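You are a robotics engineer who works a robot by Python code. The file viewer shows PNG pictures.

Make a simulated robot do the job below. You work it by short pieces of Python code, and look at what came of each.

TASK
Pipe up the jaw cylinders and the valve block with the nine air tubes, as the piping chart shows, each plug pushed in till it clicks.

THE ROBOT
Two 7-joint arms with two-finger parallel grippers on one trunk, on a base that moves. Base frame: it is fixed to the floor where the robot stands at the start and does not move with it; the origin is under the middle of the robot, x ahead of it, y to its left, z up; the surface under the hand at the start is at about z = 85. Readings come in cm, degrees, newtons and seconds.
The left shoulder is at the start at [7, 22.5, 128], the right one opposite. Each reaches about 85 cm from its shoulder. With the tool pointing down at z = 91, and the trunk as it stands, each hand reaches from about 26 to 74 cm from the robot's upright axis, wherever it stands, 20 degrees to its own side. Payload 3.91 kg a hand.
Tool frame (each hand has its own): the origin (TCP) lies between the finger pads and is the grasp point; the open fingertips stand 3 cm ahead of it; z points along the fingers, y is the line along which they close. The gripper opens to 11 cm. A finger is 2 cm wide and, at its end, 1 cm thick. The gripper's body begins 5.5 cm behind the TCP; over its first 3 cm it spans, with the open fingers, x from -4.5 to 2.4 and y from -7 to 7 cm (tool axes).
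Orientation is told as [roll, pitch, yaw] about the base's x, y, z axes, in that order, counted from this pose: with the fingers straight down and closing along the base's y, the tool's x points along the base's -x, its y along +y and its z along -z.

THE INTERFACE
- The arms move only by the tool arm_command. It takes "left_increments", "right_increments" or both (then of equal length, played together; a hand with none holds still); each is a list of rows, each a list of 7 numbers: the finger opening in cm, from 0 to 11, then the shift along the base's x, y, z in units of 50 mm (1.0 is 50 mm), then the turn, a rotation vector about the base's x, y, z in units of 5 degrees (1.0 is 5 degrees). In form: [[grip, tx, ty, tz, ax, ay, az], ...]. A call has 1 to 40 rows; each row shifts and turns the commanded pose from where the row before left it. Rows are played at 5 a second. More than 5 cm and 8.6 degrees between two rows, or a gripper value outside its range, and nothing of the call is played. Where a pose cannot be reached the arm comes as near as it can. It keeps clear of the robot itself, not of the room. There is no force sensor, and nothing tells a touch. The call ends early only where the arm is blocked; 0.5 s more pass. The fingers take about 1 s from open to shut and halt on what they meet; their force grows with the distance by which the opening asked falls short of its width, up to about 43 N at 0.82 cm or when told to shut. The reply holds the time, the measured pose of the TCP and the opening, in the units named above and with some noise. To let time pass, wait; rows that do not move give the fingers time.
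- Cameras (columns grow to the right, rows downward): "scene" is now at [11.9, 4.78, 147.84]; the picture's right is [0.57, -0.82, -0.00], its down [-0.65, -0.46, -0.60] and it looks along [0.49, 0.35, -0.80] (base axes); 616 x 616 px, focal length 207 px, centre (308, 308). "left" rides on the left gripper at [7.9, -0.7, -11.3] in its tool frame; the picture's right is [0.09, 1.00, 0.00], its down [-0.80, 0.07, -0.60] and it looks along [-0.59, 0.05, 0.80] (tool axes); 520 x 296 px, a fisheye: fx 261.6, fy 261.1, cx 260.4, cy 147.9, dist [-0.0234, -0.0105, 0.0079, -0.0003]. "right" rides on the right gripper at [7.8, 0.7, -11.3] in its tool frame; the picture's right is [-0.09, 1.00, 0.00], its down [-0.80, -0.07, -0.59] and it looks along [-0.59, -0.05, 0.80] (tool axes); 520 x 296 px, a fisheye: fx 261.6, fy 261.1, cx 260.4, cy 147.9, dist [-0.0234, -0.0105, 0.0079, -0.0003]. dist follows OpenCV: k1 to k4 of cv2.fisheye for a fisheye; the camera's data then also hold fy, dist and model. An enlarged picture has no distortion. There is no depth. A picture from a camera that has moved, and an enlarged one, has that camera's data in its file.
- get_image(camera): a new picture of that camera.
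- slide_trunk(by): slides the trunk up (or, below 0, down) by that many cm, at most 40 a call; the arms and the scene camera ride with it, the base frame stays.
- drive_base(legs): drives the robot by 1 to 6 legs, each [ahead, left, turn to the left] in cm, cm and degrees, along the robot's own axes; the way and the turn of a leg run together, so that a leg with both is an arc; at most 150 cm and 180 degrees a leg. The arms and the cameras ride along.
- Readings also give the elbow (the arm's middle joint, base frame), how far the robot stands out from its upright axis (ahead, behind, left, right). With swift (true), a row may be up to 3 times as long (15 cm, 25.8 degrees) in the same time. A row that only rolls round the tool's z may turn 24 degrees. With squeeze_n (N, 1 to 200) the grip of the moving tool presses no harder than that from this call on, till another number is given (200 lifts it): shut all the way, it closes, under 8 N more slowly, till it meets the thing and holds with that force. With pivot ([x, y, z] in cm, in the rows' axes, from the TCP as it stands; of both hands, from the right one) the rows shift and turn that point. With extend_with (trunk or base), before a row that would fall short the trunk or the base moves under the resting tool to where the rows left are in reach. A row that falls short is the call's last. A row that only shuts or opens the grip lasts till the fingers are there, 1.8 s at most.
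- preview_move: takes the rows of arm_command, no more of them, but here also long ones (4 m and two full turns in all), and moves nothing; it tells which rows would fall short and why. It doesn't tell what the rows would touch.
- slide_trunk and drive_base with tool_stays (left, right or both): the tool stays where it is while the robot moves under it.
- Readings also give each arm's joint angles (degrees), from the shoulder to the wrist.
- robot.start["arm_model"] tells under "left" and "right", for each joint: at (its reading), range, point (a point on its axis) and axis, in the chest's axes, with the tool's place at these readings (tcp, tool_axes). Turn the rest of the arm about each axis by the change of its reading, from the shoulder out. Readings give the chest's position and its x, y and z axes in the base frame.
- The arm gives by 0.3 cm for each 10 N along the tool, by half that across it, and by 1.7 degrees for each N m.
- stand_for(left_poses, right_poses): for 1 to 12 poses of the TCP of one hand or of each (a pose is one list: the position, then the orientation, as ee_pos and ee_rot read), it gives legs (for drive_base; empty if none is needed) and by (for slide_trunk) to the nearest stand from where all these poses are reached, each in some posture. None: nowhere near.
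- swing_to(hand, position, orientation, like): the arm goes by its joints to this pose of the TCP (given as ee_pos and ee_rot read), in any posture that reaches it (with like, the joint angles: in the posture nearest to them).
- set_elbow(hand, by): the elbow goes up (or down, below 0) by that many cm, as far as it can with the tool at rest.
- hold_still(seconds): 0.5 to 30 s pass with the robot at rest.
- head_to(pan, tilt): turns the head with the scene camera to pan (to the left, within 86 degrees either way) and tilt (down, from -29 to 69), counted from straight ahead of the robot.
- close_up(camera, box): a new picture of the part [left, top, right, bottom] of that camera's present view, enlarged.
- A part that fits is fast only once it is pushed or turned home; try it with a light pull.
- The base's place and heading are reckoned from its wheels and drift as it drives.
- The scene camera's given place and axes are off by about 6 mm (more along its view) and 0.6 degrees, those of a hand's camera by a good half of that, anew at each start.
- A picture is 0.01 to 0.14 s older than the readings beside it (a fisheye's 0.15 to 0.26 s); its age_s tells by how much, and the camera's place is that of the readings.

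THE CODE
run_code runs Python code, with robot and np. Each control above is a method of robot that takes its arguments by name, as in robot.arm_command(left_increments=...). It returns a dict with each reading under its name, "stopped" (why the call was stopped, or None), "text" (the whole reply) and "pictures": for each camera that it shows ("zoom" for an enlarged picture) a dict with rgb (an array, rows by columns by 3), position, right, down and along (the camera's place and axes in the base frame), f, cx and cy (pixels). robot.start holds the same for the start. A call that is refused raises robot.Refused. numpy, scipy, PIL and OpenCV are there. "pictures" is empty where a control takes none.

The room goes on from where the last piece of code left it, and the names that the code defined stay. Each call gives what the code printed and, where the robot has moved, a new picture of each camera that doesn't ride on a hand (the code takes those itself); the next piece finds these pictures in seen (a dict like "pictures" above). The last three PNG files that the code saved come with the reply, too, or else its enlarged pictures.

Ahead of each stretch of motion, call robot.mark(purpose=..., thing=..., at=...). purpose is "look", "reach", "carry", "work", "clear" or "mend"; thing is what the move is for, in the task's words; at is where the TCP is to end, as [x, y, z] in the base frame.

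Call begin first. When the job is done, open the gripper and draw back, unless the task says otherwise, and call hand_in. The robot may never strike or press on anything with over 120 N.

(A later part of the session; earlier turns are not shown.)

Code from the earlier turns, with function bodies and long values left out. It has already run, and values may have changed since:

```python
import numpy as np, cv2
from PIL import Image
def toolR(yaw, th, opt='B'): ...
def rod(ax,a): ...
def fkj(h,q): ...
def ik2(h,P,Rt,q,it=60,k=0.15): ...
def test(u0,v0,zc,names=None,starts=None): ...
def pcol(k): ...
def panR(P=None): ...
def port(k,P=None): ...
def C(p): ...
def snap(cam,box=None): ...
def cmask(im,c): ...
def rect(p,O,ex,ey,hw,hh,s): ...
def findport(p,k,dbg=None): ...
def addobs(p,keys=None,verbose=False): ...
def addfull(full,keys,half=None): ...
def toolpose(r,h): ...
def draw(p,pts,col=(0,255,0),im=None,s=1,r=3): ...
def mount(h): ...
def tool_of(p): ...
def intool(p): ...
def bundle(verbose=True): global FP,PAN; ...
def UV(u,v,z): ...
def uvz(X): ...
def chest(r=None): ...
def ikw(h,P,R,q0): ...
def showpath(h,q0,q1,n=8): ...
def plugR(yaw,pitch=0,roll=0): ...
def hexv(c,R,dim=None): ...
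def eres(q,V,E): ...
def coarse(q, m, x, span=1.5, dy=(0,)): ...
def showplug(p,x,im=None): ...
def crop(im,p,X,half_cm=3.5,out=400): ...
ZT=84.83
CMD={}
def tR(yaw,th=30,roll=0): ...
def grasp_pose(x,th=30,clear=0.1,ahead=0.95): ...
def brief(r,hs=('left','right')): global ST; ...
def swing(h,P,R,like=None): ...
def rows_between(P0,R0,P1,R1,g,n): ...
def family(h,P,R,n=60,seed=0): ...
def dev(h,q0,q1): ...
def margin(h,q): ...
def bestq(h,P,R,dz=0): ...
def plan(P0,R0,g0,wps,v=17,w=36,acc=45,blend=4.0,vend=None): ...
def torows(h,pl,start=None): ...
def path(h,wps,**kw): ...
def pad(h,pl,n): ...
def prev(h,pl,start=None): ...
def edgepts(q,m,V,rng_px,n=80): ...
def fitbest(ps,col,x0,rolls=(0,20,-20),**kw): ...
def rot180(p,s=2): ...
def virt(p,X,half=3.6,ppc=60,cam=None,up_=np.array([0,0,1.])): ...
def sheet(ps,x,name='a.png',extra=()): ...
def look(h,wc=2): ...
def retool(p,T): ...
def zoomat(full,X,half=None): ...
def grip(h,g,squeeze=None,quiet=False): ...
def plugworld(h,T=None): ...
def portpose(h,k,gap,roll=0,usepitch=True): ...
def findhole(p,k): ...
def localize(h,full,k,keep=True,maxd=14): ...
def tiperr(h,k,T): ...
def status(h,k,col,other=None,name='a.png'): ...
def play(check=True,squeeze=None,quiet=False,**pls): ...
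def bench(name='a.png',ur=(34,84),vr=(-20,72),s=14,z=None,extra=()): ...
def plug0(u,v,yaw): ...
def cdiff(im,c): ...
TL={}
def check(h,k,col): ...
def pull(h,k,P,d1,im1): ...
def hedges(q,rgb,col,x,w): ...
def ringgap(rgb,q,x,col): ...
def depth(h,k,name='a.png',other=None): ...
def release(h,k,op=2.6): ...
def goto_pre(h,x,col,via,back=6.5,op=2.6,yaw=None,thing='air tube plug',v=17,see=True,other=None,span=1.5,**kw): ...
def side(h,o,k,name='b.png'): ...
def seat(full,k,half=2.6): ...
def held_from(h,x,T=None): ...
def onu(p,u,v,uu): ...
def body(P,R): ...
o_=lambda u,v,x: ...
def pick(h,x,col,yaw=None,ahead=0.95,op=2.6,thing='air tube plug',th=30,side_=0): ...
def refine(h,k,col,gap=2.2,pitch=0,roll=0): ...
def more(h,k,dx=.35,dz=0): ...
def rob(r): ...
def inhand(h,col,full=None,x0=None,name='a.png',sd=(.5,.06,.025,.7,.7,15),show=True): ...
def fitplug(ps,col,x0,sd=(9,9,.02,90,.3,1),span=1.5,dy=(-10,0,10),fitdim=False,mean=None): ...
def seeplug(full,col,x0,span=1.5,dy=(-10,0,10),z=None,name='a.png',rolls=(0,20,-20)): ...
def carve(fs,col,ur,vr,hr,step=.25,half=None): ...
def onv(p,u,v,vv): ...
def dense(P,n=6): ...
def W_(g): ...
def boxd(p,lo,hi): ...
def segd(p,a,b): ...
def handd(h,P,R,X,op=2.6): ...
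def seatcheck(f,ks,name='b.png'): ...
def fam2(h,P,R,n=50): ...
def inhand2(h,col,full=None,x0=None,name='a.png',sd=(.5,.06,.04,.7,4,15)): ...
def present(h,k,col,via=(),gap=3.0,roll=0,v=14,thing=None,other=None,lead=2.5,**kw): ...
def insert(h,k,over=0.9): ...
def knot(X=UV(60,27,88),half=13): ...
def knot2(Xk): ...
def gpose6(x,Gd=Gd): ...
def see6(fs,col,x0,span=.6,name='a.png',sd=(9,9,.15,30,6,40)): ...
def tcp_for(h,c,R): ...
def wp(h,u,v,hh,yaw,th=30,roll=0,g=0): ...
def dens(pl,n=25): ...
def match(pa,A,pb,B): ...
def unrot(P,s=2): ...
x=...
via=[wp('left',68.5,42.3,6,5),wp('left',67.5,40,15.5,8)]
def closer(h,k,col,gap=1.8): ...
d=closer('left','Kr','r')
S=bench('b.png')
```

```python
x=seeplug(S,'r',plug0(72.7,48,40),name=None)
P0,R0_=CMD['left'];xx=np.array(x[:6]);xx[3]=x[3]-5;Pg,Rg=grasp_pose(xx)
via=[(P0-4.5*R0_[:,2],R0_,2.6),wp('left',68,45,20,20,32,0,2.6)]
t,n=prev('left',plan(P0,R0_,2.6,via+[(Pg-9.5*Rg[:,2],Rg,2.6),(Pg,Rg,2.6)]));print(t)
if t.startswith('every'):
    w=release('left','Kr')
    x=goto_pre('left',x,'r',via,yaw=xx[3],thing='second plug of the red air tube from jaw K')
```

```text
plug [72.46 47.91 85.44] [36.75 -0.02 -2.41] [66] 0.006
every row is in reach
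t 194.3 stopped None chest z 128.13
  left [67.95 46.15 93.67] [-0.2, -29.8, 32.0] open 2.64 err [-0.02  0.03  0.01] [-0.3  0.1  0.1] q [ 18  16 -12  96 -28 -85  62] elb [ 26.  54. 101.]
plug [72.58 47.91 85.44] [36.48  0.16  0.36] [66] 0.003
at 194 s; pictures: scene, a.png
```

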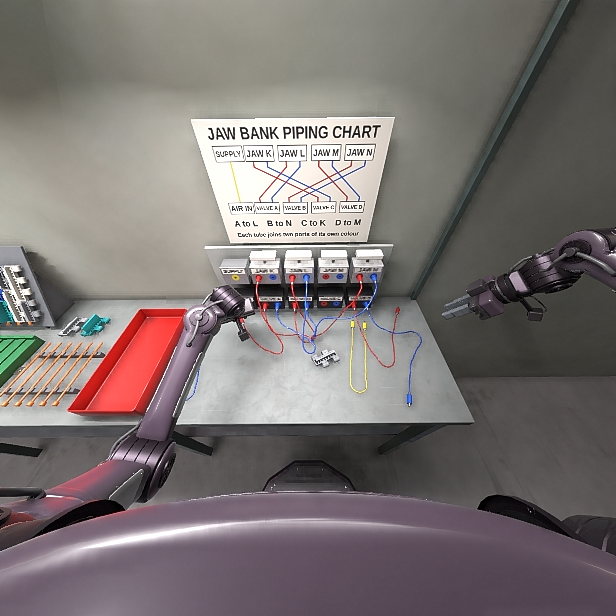

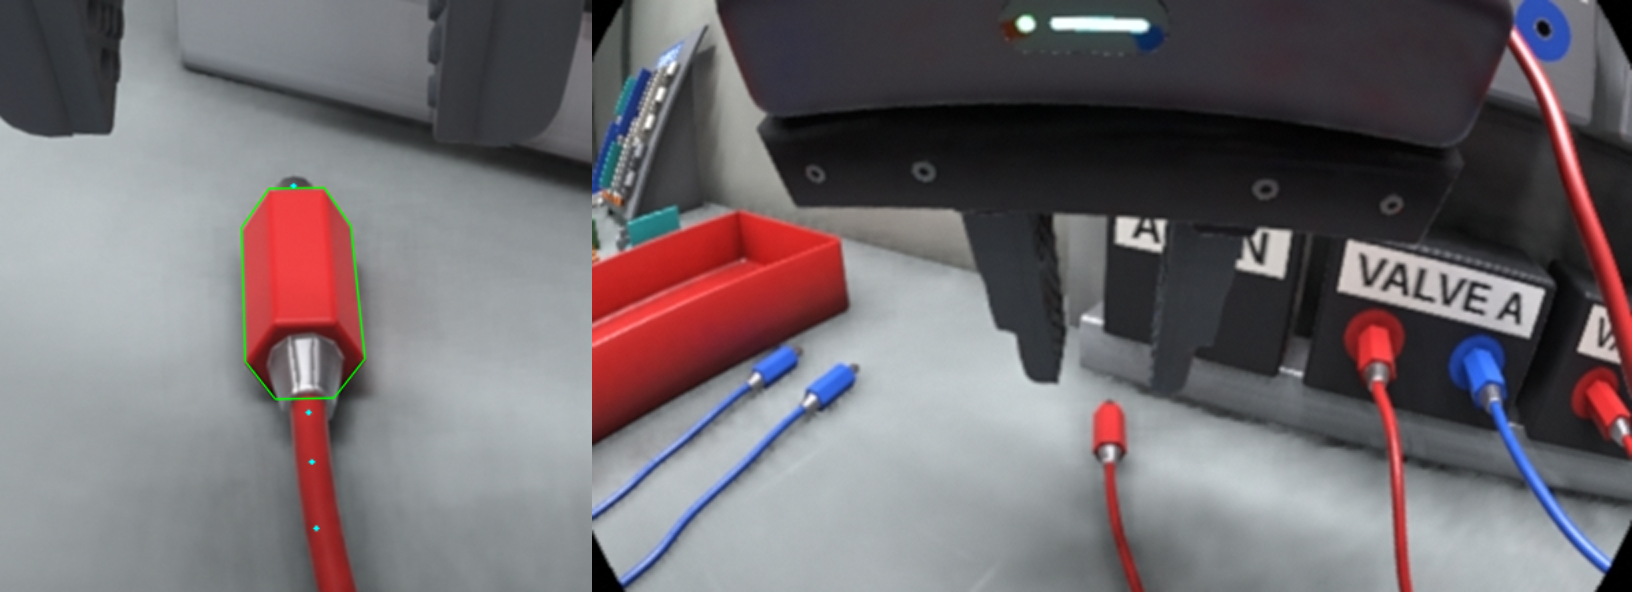

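```python
xh=pick('left',x,'r',yaw=x[3]-2,thing='second plug of the red air tube from jaw K')
via=[wp('left',69,47.5,7,30),wp('left',66,45,19,15,35),wp('left',66,33,24.5,0,37),wp('left',68,20,23.5,5,33),wp('left',70,16,17,9,30)]
P,R=portpose('left','Cr',3,0,False);P2,_=portpose('left','Cr',-.9,0,False)
t,n=prev('left',path('left',via+[(P-.7*panR()[:,0]+[0,0,2],R,0),(P,R,0),(P2,R,0)],v=14));print(t)
if t.startswith('every'):
    robot.mark(purpose='carry',thing='red air tube plug to valve C',at=P.tolist())
    play(left=path('left',via,v=15))
    Lf=look('left');S=snap('scene');Xk=UV(63,22,ZT+10)
    va=virt(zoomat(S,Xk,72),Xk,20,20);Rf=look('right');vb=virt(zoomat(Rf,Xk,90),Xk,16,25)
    Image.fromarray(np.hstack([va['rgb'],vb['rgb']])).save('b.png');Image.fromarray(rot180(Lf,2)).save('a.png')
```

```text
at grasp [0.04 0.09 0.05] [ 23.  20. -21.  83. -21. -74.  65.]
plug [72.61 47.99 85.44] [36.6   0.36 -0.11] [69] 0.007
before closing [-0.03 -0.01 -0.1 ] [ 1.77  0.09 -0.07]
t 196.7 stopped None chest z 128.14
  left [71.26 47.26 88.13] [0.1, -30.3, 34.7] open 1.27 err [0.12 0.01 0.1 ] [ 0.2 -0.2  0.3] q [ 23  20 -21  83 -21 -74  65] elb [ 29.  56. 102.]
in hand [-0.01  0.   -0.1 ] [-0.   0.6  2.3] 37 of 39
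every row is in reach
t 203.4 stopped None chest z 128.04
  left [ 68.3   15.85 104.49] [0.1, -30.3, 8.9] open 1.27 err [-0.12 -0.18  0.02] [ 0.1 -0.3 -0. ] q [  98   -1 -101   72  -72  -18  161] elb [ 45.  43. 132.]
at 203 s; pictures: scene, c.png, b.png, a.png
```

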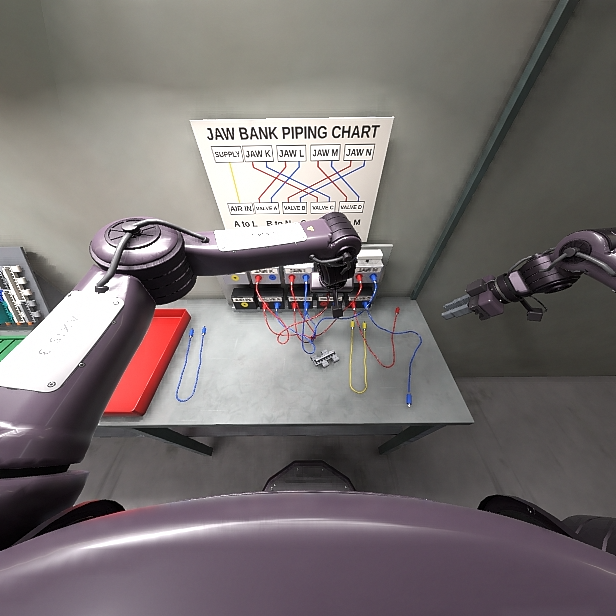

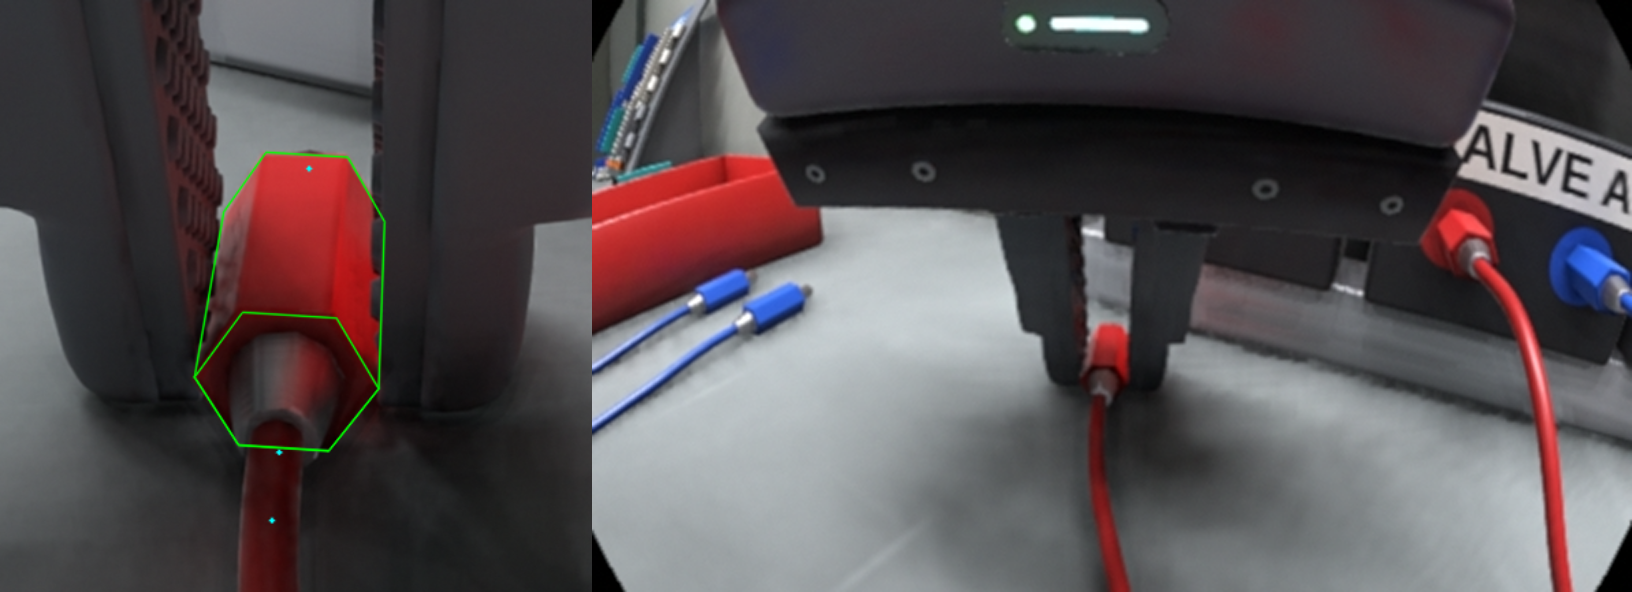

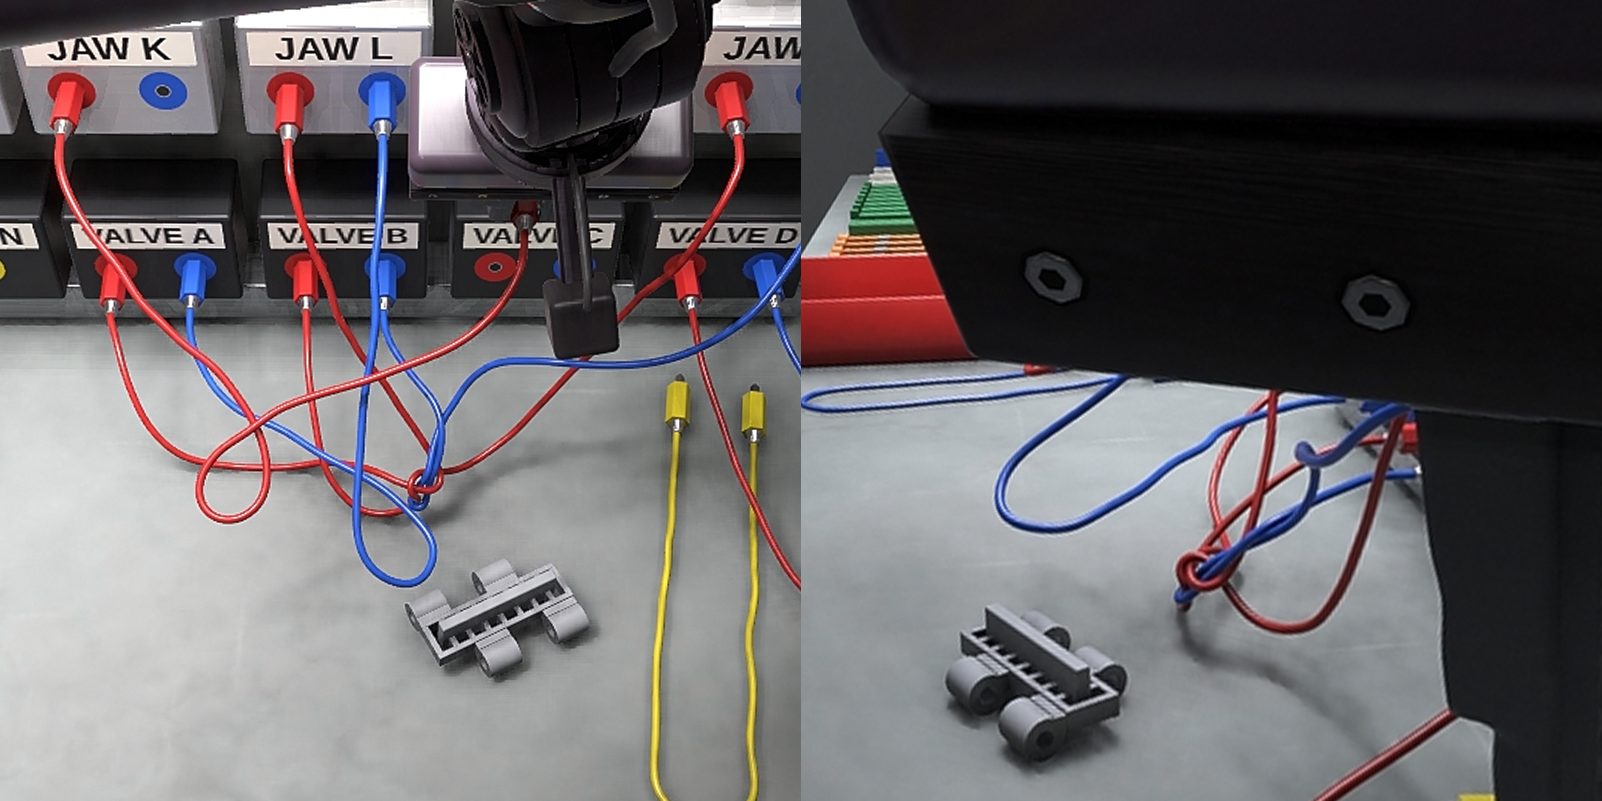

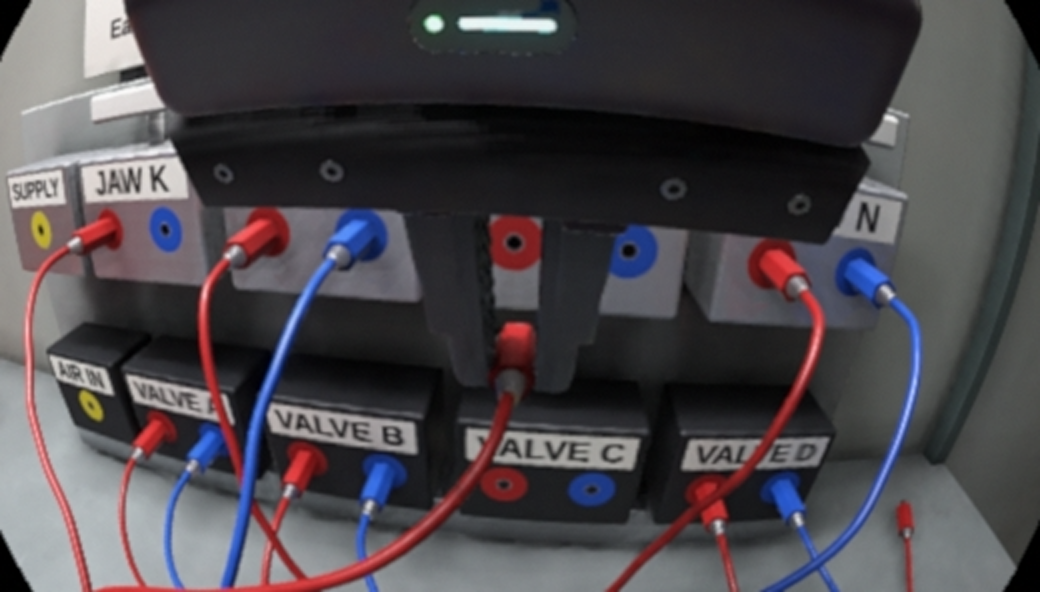

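```python
xn=present('left','Cr','r',via=[wp('left',70.6,16.2,9.5,9.5)],v=10,lead=.5,gap=2.6,thing='red air tube plug to valve C')
```

```text
t 205.4 stopped None chest z 128.05
  left [70.12 16.26 93.56] [0.1, -30.2, 9.3] open 1.27 err [ 0.05 -0.13 -0.05] [ 0.1 -0.1 -0.2] q [  87   -4 -109   61  -60  -22  155] elb [ 46.  41. 126.]
in hand [-0.02  0.02 -0.1 ] [-0.2  0.9 -0.9] 32 of 37
ports ['Br', 'Bb', 'Cr', 'Cb', 'Dr'] shift [-0.05 -0.03  0.01] [0.07 0.02 0.08] res 0.6
tip-port [-1.63 -0.07 -0.03] angles [-0.1   0.63]
at 205 s; pictures: scene, a.png
```

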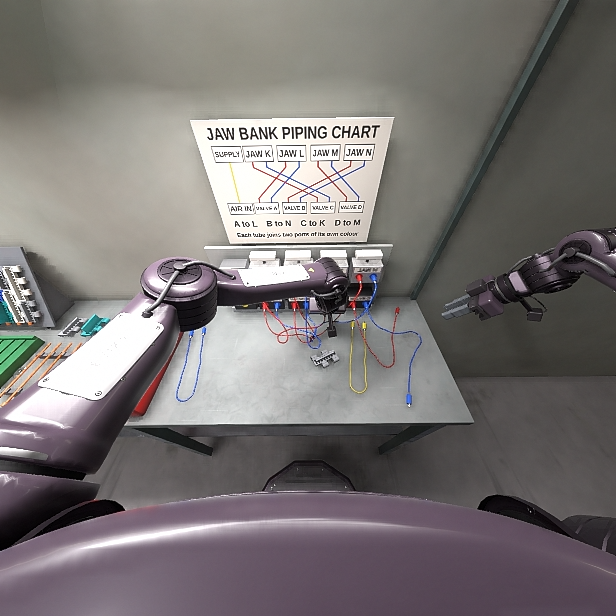

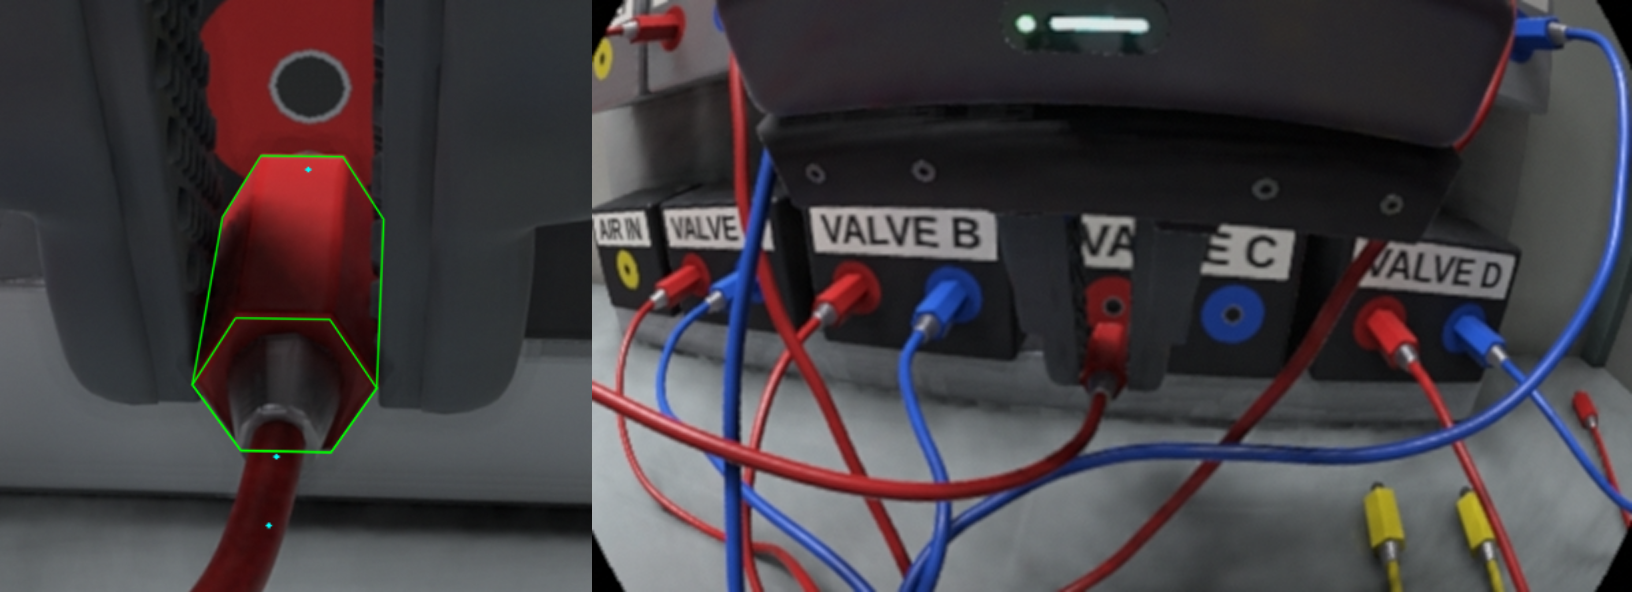

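```python
ok=insert('left','Cr')
Rf=look('right');Image.fromarray(rot180(Rf,2)).save('b.png')
```

```text
ports ['Br', 'Bb', 'Cb'] shift [-0.13 -0.04  0.12] [0.   0.   0.03] res 0.6
tip-port [ 1.19  0.03 -0.09] angles [-0.17 -0.46] give [0.77 0.05 0.08] ring gap px, slip px (np.float64(46.7), np.float64(0.6))
ports ['Br', 'Bb', 'Cb'] shift [-0.02 -0.03  0.06] [ 0.   -0.01  0.02] res 0.3
tip-port [ 1.18  0.03 -0.07] angles [-0.22  0.69] give [-0.25  0.03  0.13] ring gap px, slip px (np.float64(47.5), np.float64(0.0))
HOLDS
at 208 s; pictures: scene, a.png, b.png
```

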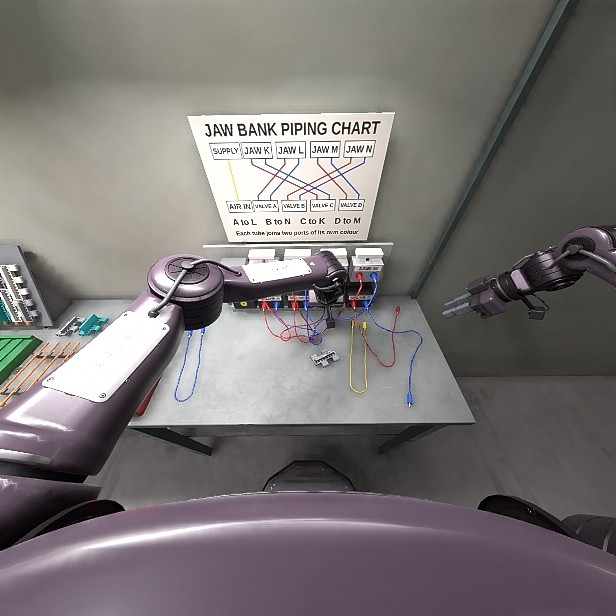

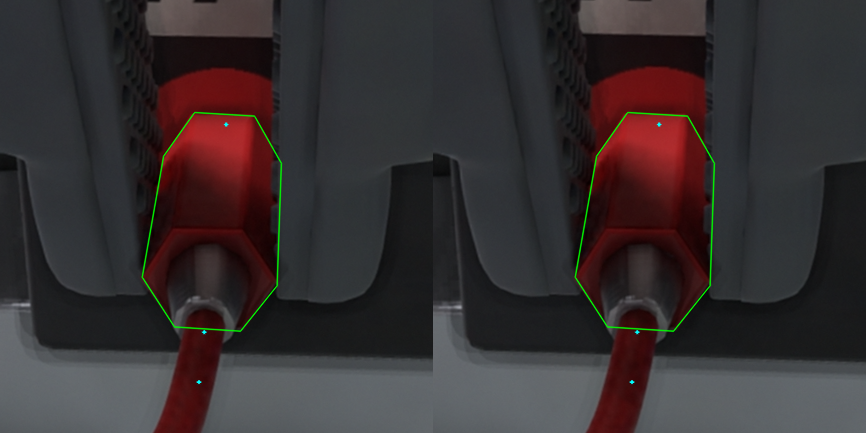

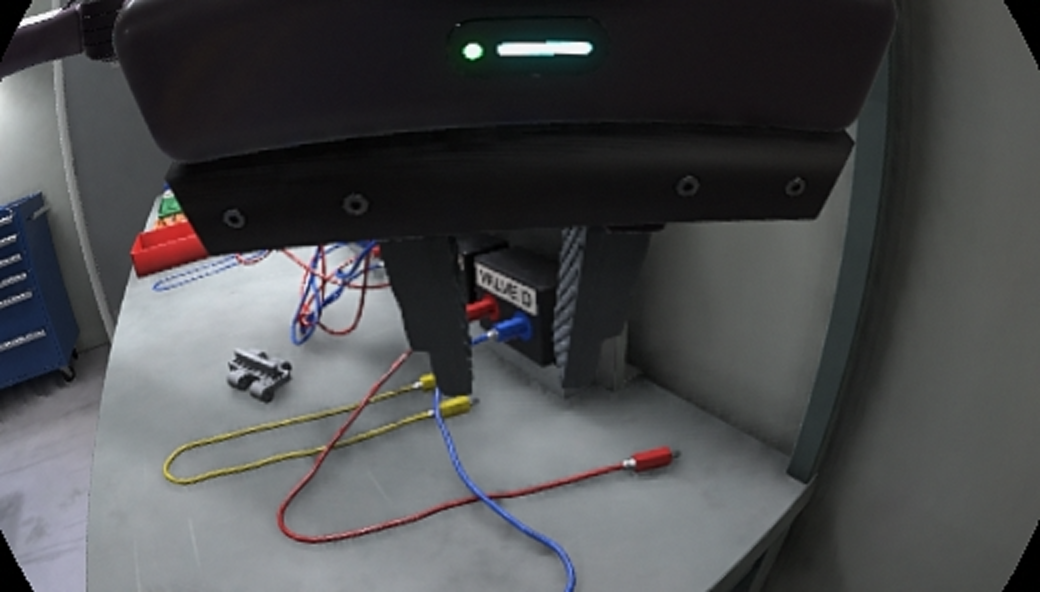

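```python
x=plug0(67.8,61,20)
P0,R0_=CMD['left'];Pg,Rg=grasp_pose(x)
via=[(P0-4.5*R0_[:,2],R0_,2.6),wp('left',69.5,16.5,22.5,6,30,0,2.6),wp('left',66,33,24,3,32,0,2.6),wp('left',63,52,17,12,32,0,2.6)]
t,n=prev('left',plan(P0,R0_,2.6,via+[(Pg-9.5*Rg[:,2],Rg,2.6),(Pg,Rg,2.6)]));print(t)
if t.startswith('every'):
    w=release('left','Cr')
    x=goto_pre('left',x,'b',via,thing='plug of the blue air tube for C to K',v=19)
    S=bench('b.png')
```

```text
every row is in reach
t 213.9 stopped None chest z 127.59
  left [63.02 60.49 93.7 ] [0.1, -30.0, 20.0] open 2.65 err [-0.02  0.32  0.04] [0.1 0.  0.1] q [  92   71 -112  103  -45  -23  126] elb [ 28.  73. 127.]
plug [68.02 60.74 85.44] [20.22  0.28  0.24] [67] 0.011
at 214 s; pictures: scene, a.png, b.png
```

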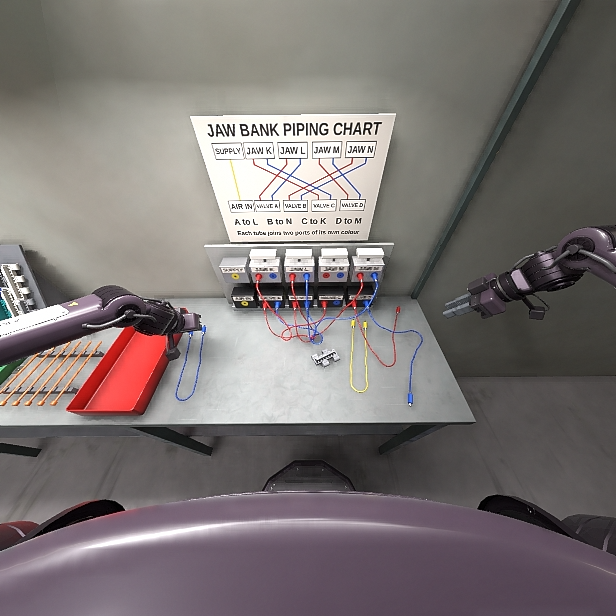

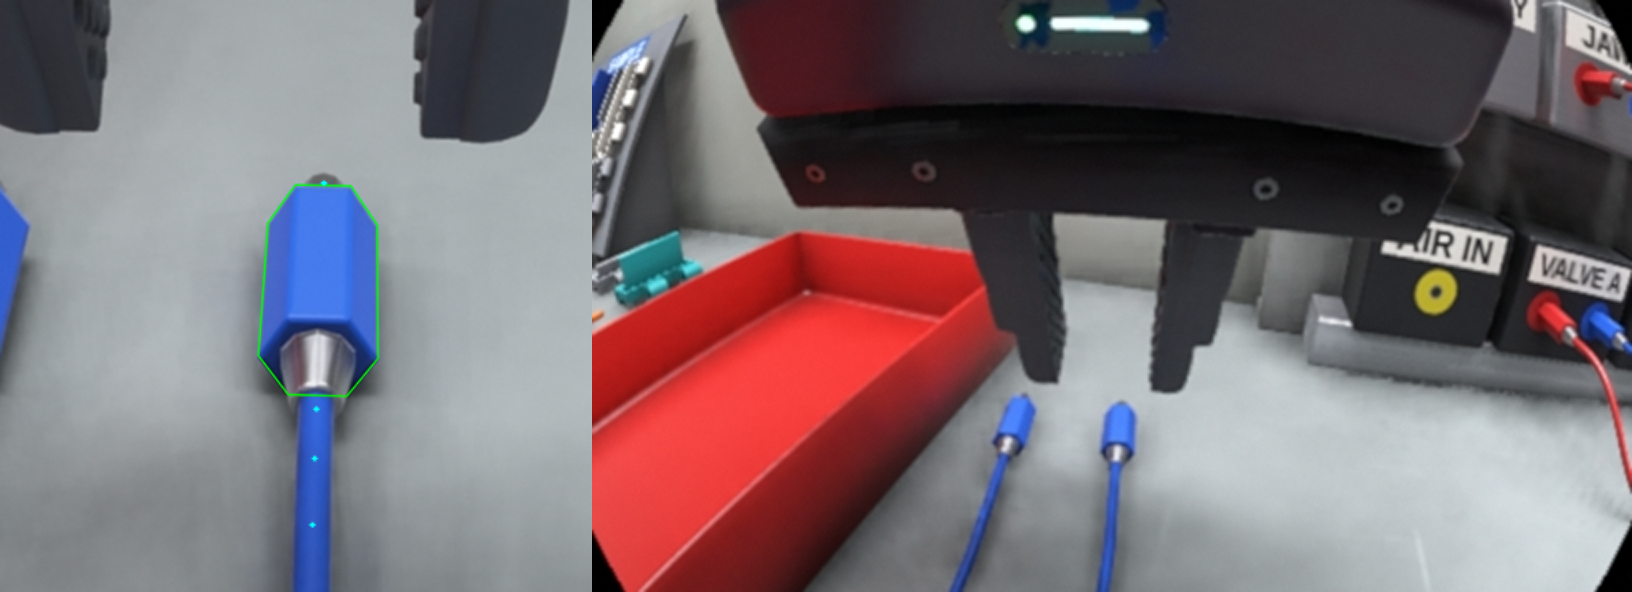

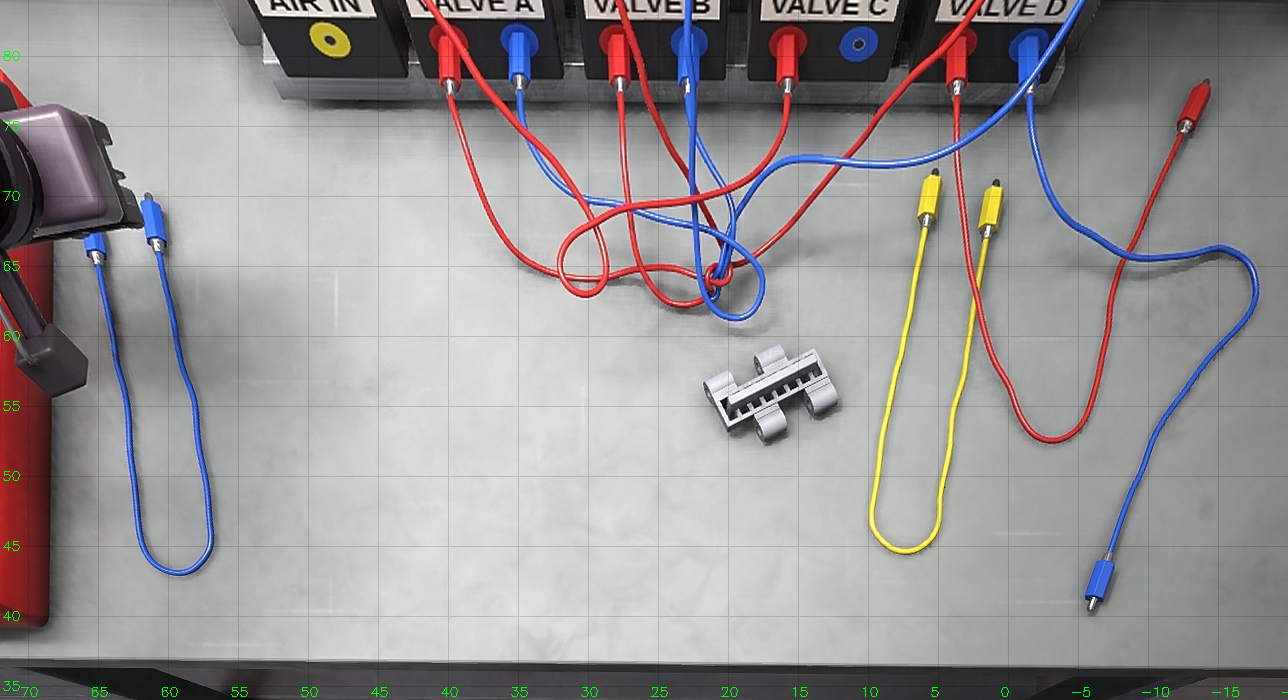

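```python
xh=pick('left',x,'b',thing='plug of the blue air tube for C to K')
via=[wp('left',66,60,7,19),wp('left',63,50,19,12,33),wp('left',65.5,37,23,9,32)]
xn=present('left','Kb','b',via=via,v=15,lead=2,gap=2.6,thing='blue air tube plug to jaw K')
```

```text
at grasp [-0.11  0.16  0.1 ] [  84.   62. -113.   90.  -36.  -21.  123.]
plug [68.08 60.92 85.44] [20.16  0.48 -1.33] [68] 0.011
before closing [ 0.16 -0.01 -0.14] [ 0.03  0.36 -1.35]
t 216.3 stopped None chest z 127.58
  left [66.38 60.57 88.16] [0.0, -30.0, 20.5] open 1.23 err [-0.09  0.12  0.13] [0.  0.  0.3] q [  84   62 -113   90  -37  -21  124] elb [ 31.  71. 125.]
in hand [ 0.08  0.01 -0.13] [-0.2  1.3 -0.2] 33 of 40
t 220.2 stopped None chest z 127.74
  left [ 70.03  33.8  106.7 ] [0.0, -30.1, 9.6] open 1.23 err [-0.07  0.01  0.07] [0.  0.  0.1] q [ 101   30 -101   92  -70  -17  150] elb [ 42.  59. 133.]
in hand [ 0.05  0.02 -0.14] [-0.2  1.7 -1. ] 34 of 37
ports ['Ar', 'Ab', 'SUP', 'Kb', 'Lr', 'Lb'] shift [-0.03  0.01  0.03] [0.06 0.03 0.1 ] res 0.3
tip-port [-1.65  0.03  0.11] angles [-0.01  1.33]
at 220 s; pictures: scene, c.png, a.png
```

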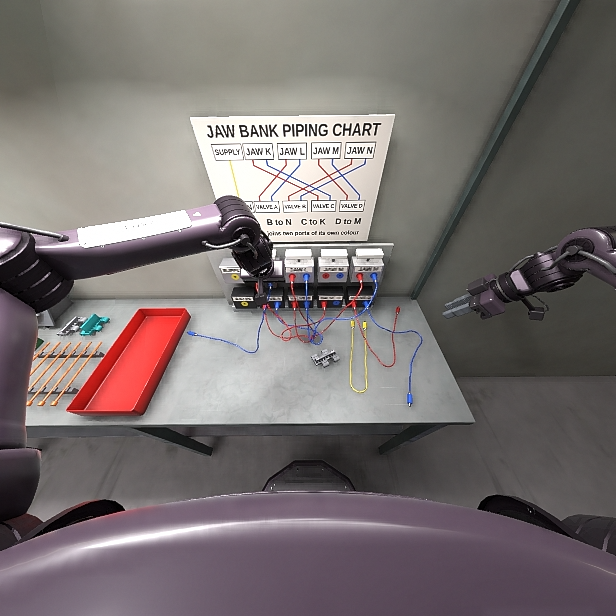

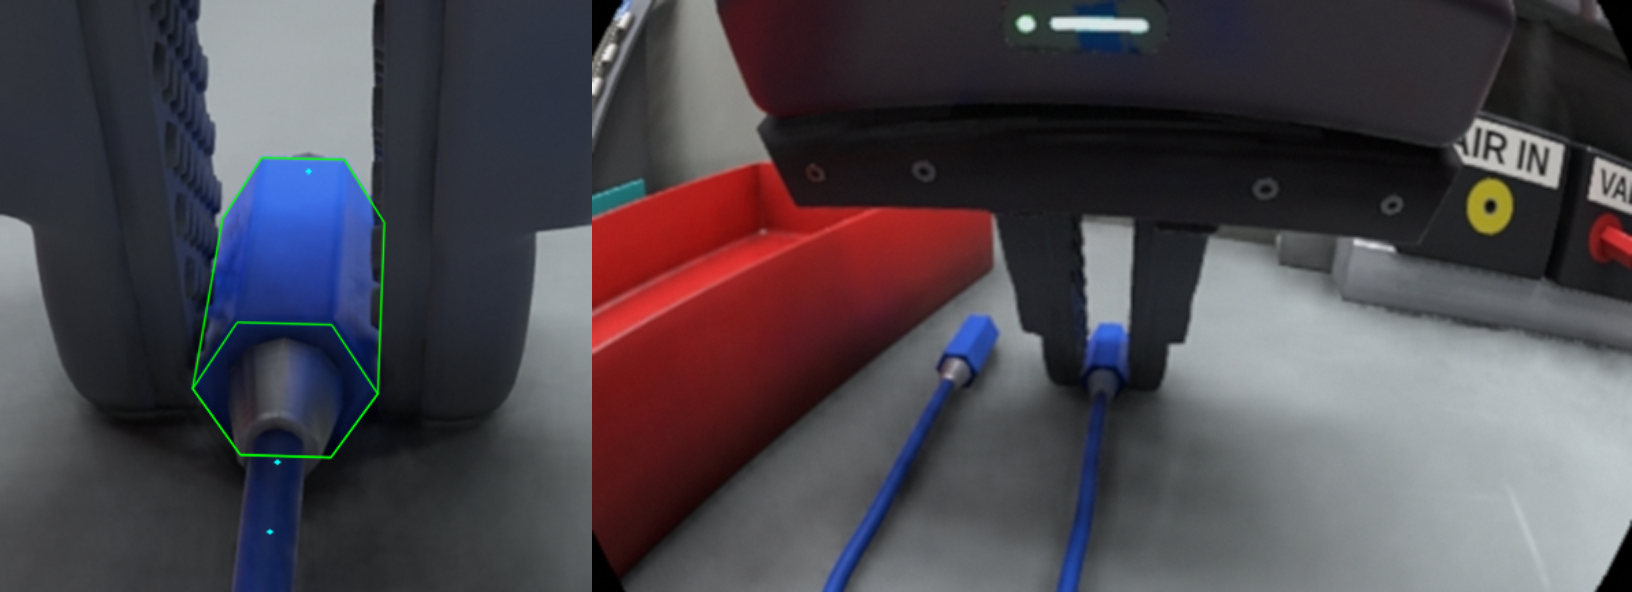

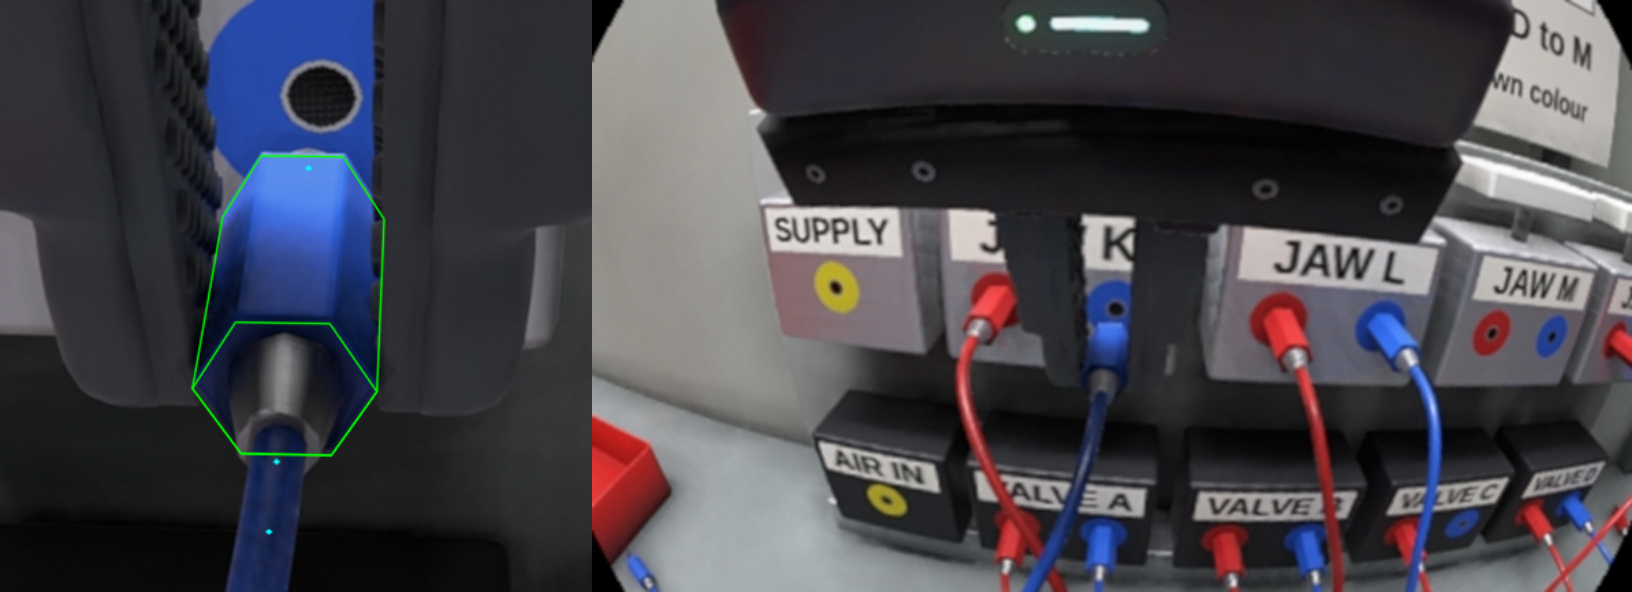

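```python
ok=insert('left','Kb')
S=bench('b.png')
```

```text
ports ['Ar', 'SUP', 'Kr', 'Lr', 'Lb'] shift [-0.19 -0.03  0.1 ] [0.01 0.05 0.06] res 0.5
tip-port [ 1.28  0.02 -0.12] angles [-0.27  0.53] give [ 0.71 -0.06  0.01] ring gap px, slip px (np.float64(47.0), np.float64(0.1))
ports ['Ar', 'SUP', 'Kr', 'Lr', 'Lb'] shift [-0.06 -0.08  0.08] [0.05 0.06 0.01] res 0.9
tip-port [ 1.27  0.03 -0.11] angles [0.01 1.49] give [-0.24 -0.05  0.06] ring gap px, slip px (np.float64(47.8), np.float64(-0.5))
HOLDS
at 223 s; pictures: scene, a.png, b.png
```

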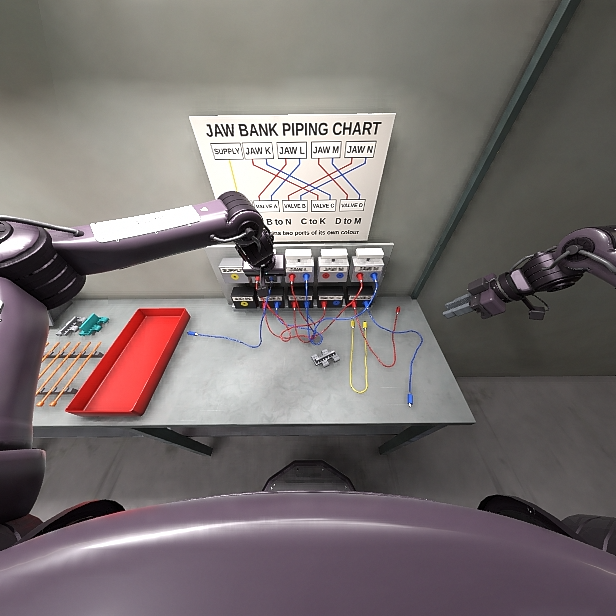

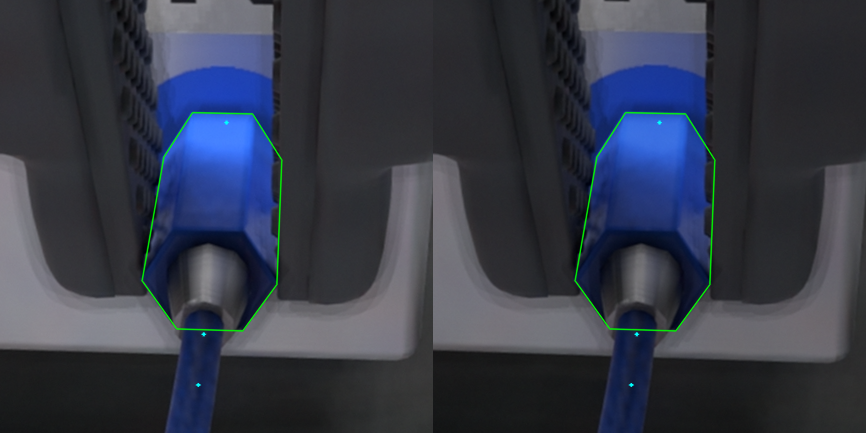

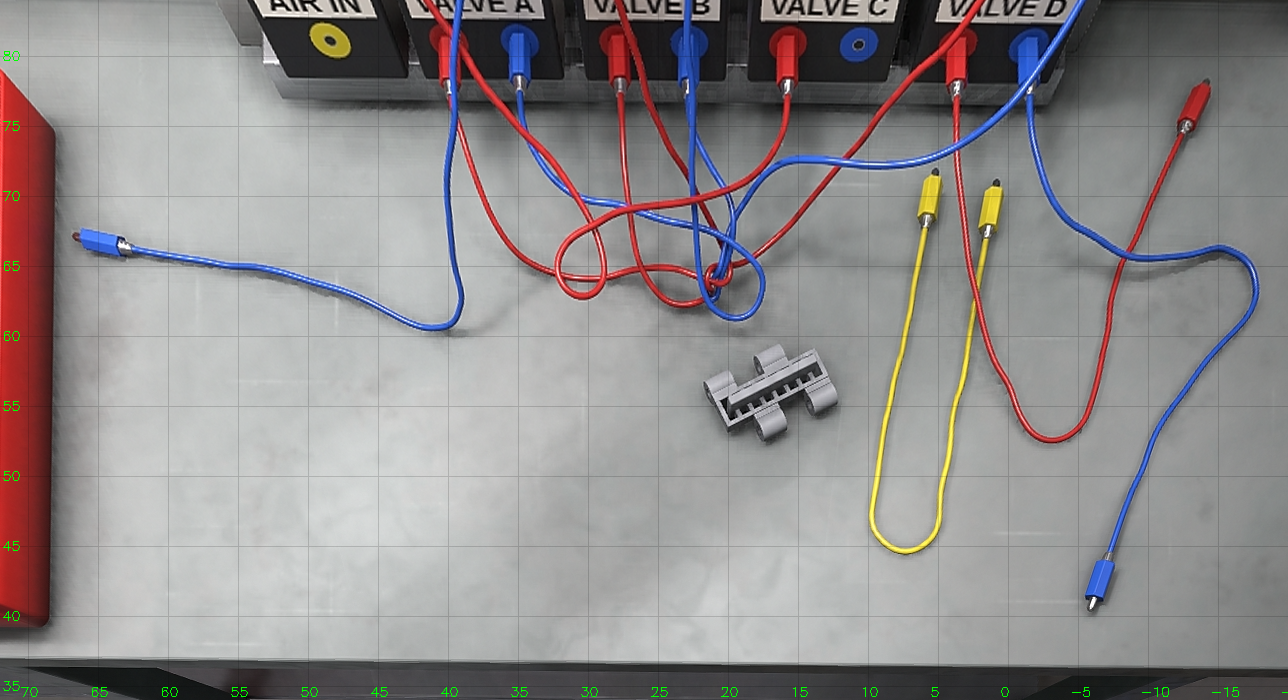

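```python
x=seeplug(S,'b',plug0(66.6,64.7,87),name=None)
P0,R0_=CMD['left']
for yaw in (x[3]-4,x[3]-10):
    xx=np.array(x[:6]);xx[3]=yaw;Pg,Rg=grasp_pose(xx);fam2('left',Pg,Rg)
    via=[(P0-4.5*R0_[:,2],R0_,2.6),wp('left',68,45,23,25,33,0,2.6),wp('left',66,56,15,55,32,0,2.6)]
    print(prev('left',plan(P0,R0_,2.6,via+[(Pg-9.5*Rg[:,2],Rg,2.6),(Pg,Rg,2.6)])))
```

```text
plug [66.55 64.51 85.44] [88.11  0.05  9.25] [67] 0.006
   [ 21.  26. -16.  79.   9. -91.  74.] elbow z 103
   [ 28.  18. -23.  68.  67. -86.  20.] elbow z 103
   [ 30.  14. -18.  65.  77. -81.   8.] elbow z 103
   [ 30.  28. -12.  70. -61. -88. 135.] elbow z 106
   [ 39. -13.  27.  64.  77. -38. -24.] elbow z 106
   [ 43. -18.  37.  66.  74. -29. -29.] elbow z 108
   [ 36.  31. -20.  65. -75. -82. 152.] elbow z 108
   [ 49. -22.  50.  67.  70. -20. -35.] elbow z 110
   [ 44.  36. -36.  63. -82. -71. 166.] elbow z 111
   [ 49.  38. -46.  62. -82. -64. 171.] elbow z 113
   [  76.   41.  -98.   65.  -75.  -32. -170.] elbow z 122
   [  88.   37. -121.   68.  -69.  -18. -161.] elbow z 126
   [ 98. -19. 140.  79.  13.  19. -88.] elbow z 130
('left hand would fall short: row 8, 9, 10, 11, 12, 13, 14 (row 8: joint 5, 7 at its end (1 is at the shoulder); short by 1.5 cm and 4.0 degrees; another posture of the arm reaches the last pose; with extend_with the robot looks for a place from which the rows are in reach)', 18)
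   [ 27.  11. -12.  69.  75. -76.   0.] elbow z 102
   [ 22.  22. -19.  77.  45. -86.  35.] elbow z 102
   [ 19.  26. -13.  82.   0. -88.  75.] elbow z 103
   [ 27.  30. -12.  75. -56. -85. 126.] elbow z 105
   [ 29.  31. -15.  73. -64. -83. 134.] elbow z 106
   [ 40. -18.  35.  70.  72. -33. -34.] elbow z 107
   [ 44. -22.  44.  71.  69. -27. -39.] elbow z 108
   [ 37.  36. -26.  69. -75. -75. 151.] elbow z 109
   [ 44.  40. -40.  67. -79. -66. 161.] elbow z 112
   [ 50.  42. -51.  67. -79. -59. 167.] elbow z 114
   [ 56.  44. -63.  68. -78. -52. 172.] elbow z 116
   [  81.   43. -107.   71.  -70.  -28. -172.] elbow z 124
   [  89.   40. -122.   72.  -65.  -20. -166.] elbow z 126
   [ 99. -19. 141.  82.  12.  14. -94.] elbow z 131
('left hand would fall short: row 8, 9, 10, 11, 12, 13 (row 8: joint 5, 7 at its end (1 is at the shoulder); short by 1.6 cm and 4.0 degrees; another posture of the arm reaches the last pose; with extend_with the robot looks for a place from which the rows are in reach)', 17)
at 223 s; pictures: scene, 1121_zoom.png
```

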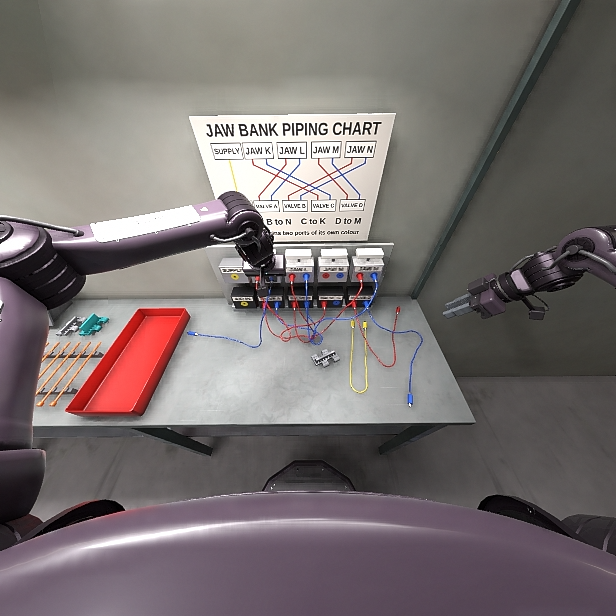

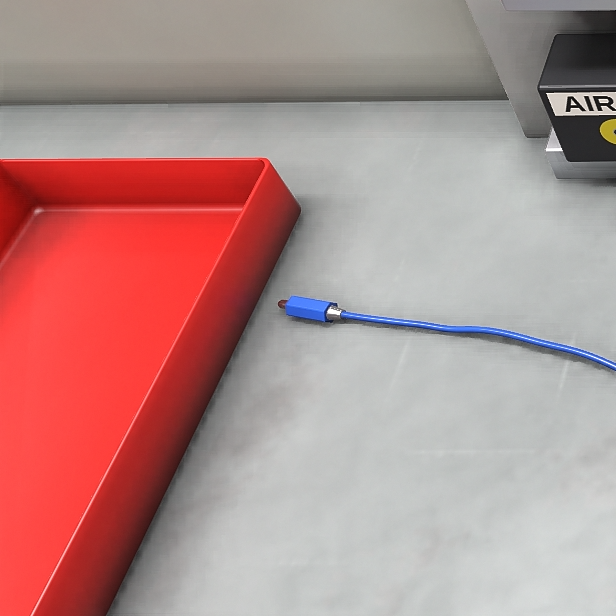

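```python
xx=np.array(x[:6]);xx[3]=x[3]-5;Pg,Rg=grasp_pose(xx)
cands={'a':[wp('left',68,46,22,11,33,0,2.6),wp('left',66,58,13,30,36,0,2.6),wp('left',66,60,10,60,34,0,2.6)],
'b':[wp('left',68,46,22,15,42,0,2.6),wp('left',66,58,13,45,42,0,2.6)],
'c':[wp('left',67,46,22,10,30,0,2.6),wp('left',64,57,12,30,30,0,2.6)],
'd':[wp('left',68,46,22,12,40,-8,2.6),wp('left',66,57,13,42,40,-12,2.6)],
'e':[wp('left',68,46,22,12,40,8,2.6),wp('left',66,57,13,42,40,12,2.6)]}
for k,c in cands.items():
    print(k,prev('left',plan(P0,R0_,2.6,[(P0-4.5*R0_[:,2],R0_,2.6)]+c+[(Pg-9.5*Rg[:,2],Rg,2.6),(Pg,Rg,2.6)])))
```

```text
a ('left hand would fall short: row 15, 16, 17, 18 (row 15: joint 5, 7 at its end (1 is at the shoulder); short by 0.5 cm and 7.0 degrees; another posture of the arm reaches the last pose; with extend_with the robot looks for a place from which the rows are in reach)', 22)
b ('left hand would fall short: row 12, 13, 14, 15, 16 (row 12: joint 5, 7 at its end (1 is at the shoulder); short by 0.6 cm and 6.0 degrees; another posture of the arm reaches the last pose; with extend_with the robot looks for a place from which the rows are in reach)', 20)
c ('left hand would fall short: row 15, 16, 17, 18 (row 15: joint 5, 7 at its end (1 is at the shoulder); short by 0.4 cm and 7.0 degrees; another posture of the arm reaches the last pose; with extend_with the robot looks for a place from which the rows are in reach)', 22)
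d ('left hand would fall short: row 13, 14, 15, 16 (row 13: joint 5, 7 at its end (1 is at the shoulder); short by 0.3 cm and 5.0 degrees; another posture of the arm reaches the last pose; with extend_with the robot looks for a place from which the rows are in reach)', 20)
e ('left hand would fall short: row 11, 12, 13, 14, 15, 16, 17 (row 11: joint 5, 7 at its end (1 is at the shoulder); short by 0.8 cm and 4.0 degrees; another posture of the arm reaches the last pose; with extend_with the robot looks for a place from which the rows are in reach)', 21)
at 223 s; pictures: scene
```

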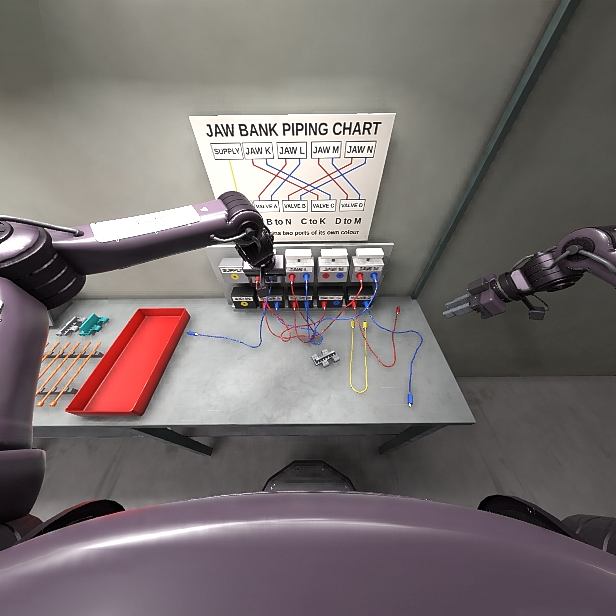

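```python
cands={'f':[wp('left',64,40,23,10,30,0,2.6),wp('left',58,46,15,30,30,0,2.6),wp('left',61,54,11,60,30,0,2.6)],
'g':[wp('left',64,42,22,12,30,0,2.6),wp('left',60,50,13,35,30,0,2.6)],
'h':[wp('left',66,44,22,12,30,0,2.6),wp('left',62,52,10,35,30,0,2.6)],
'i':[wp('left',64,42,22,20,40,0,2.6),wp('left',58,52,14,50,40,0,2.6)]}
for k,c in cands.items():
    print(k,prev('left',plan(P0,R0_,2.6,[(P0-4.5*R0_[:,2],R0_,2.6)]+c+[(Pg-6.5*Rg[:,2],Rg,2.6),(Pg,Rg,2.6)])))
```

```text
f ('left hand would fall short: row 8, 9, 10, 11, 12, 13, 14, 15, 16 (row 8: joint 5, 7 at its end (1 is at the shoulder); short by 1.0 cm and 2.0 degrees; another posture of the arm reaches the last pose; with extend_with the robot looks for a place from which the rows are in reach)', 19)
g ('left hand would fall short: row 10, 11, 12, 13, 14, 15, 16 (row 10: joint 5, 7 at its end (1 is at the shoulder); short by 2.0 cm and 7.0 degrees; another posture of the arm reaches the last pose; with extend_with the robot looks for a place from which the rows are in reach)', 19)
h ('left hand would fall short: row 13, 14, 15, 16, 17 (row 13: joint 5, 7 at its end (1 is at the shoulder); short by 1.2 cm and 6.0 degrees; another posture of the arm reaches the last pose; with extend_with the robot looks for a place from which the rows are in reach)', 20)
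i ('left hand would fall short: row 7, 8, 9, 10, 11, 13 (row 7: joint 5, 7 at its end (1 is at the shoulder); short by 2.6 cm and 6.0 degrees; another posture of the arm reaches the last pose; with extend_with the robot looks for a place from which the rows are in reach)', 18)
at 223 s; pictures: scene
```

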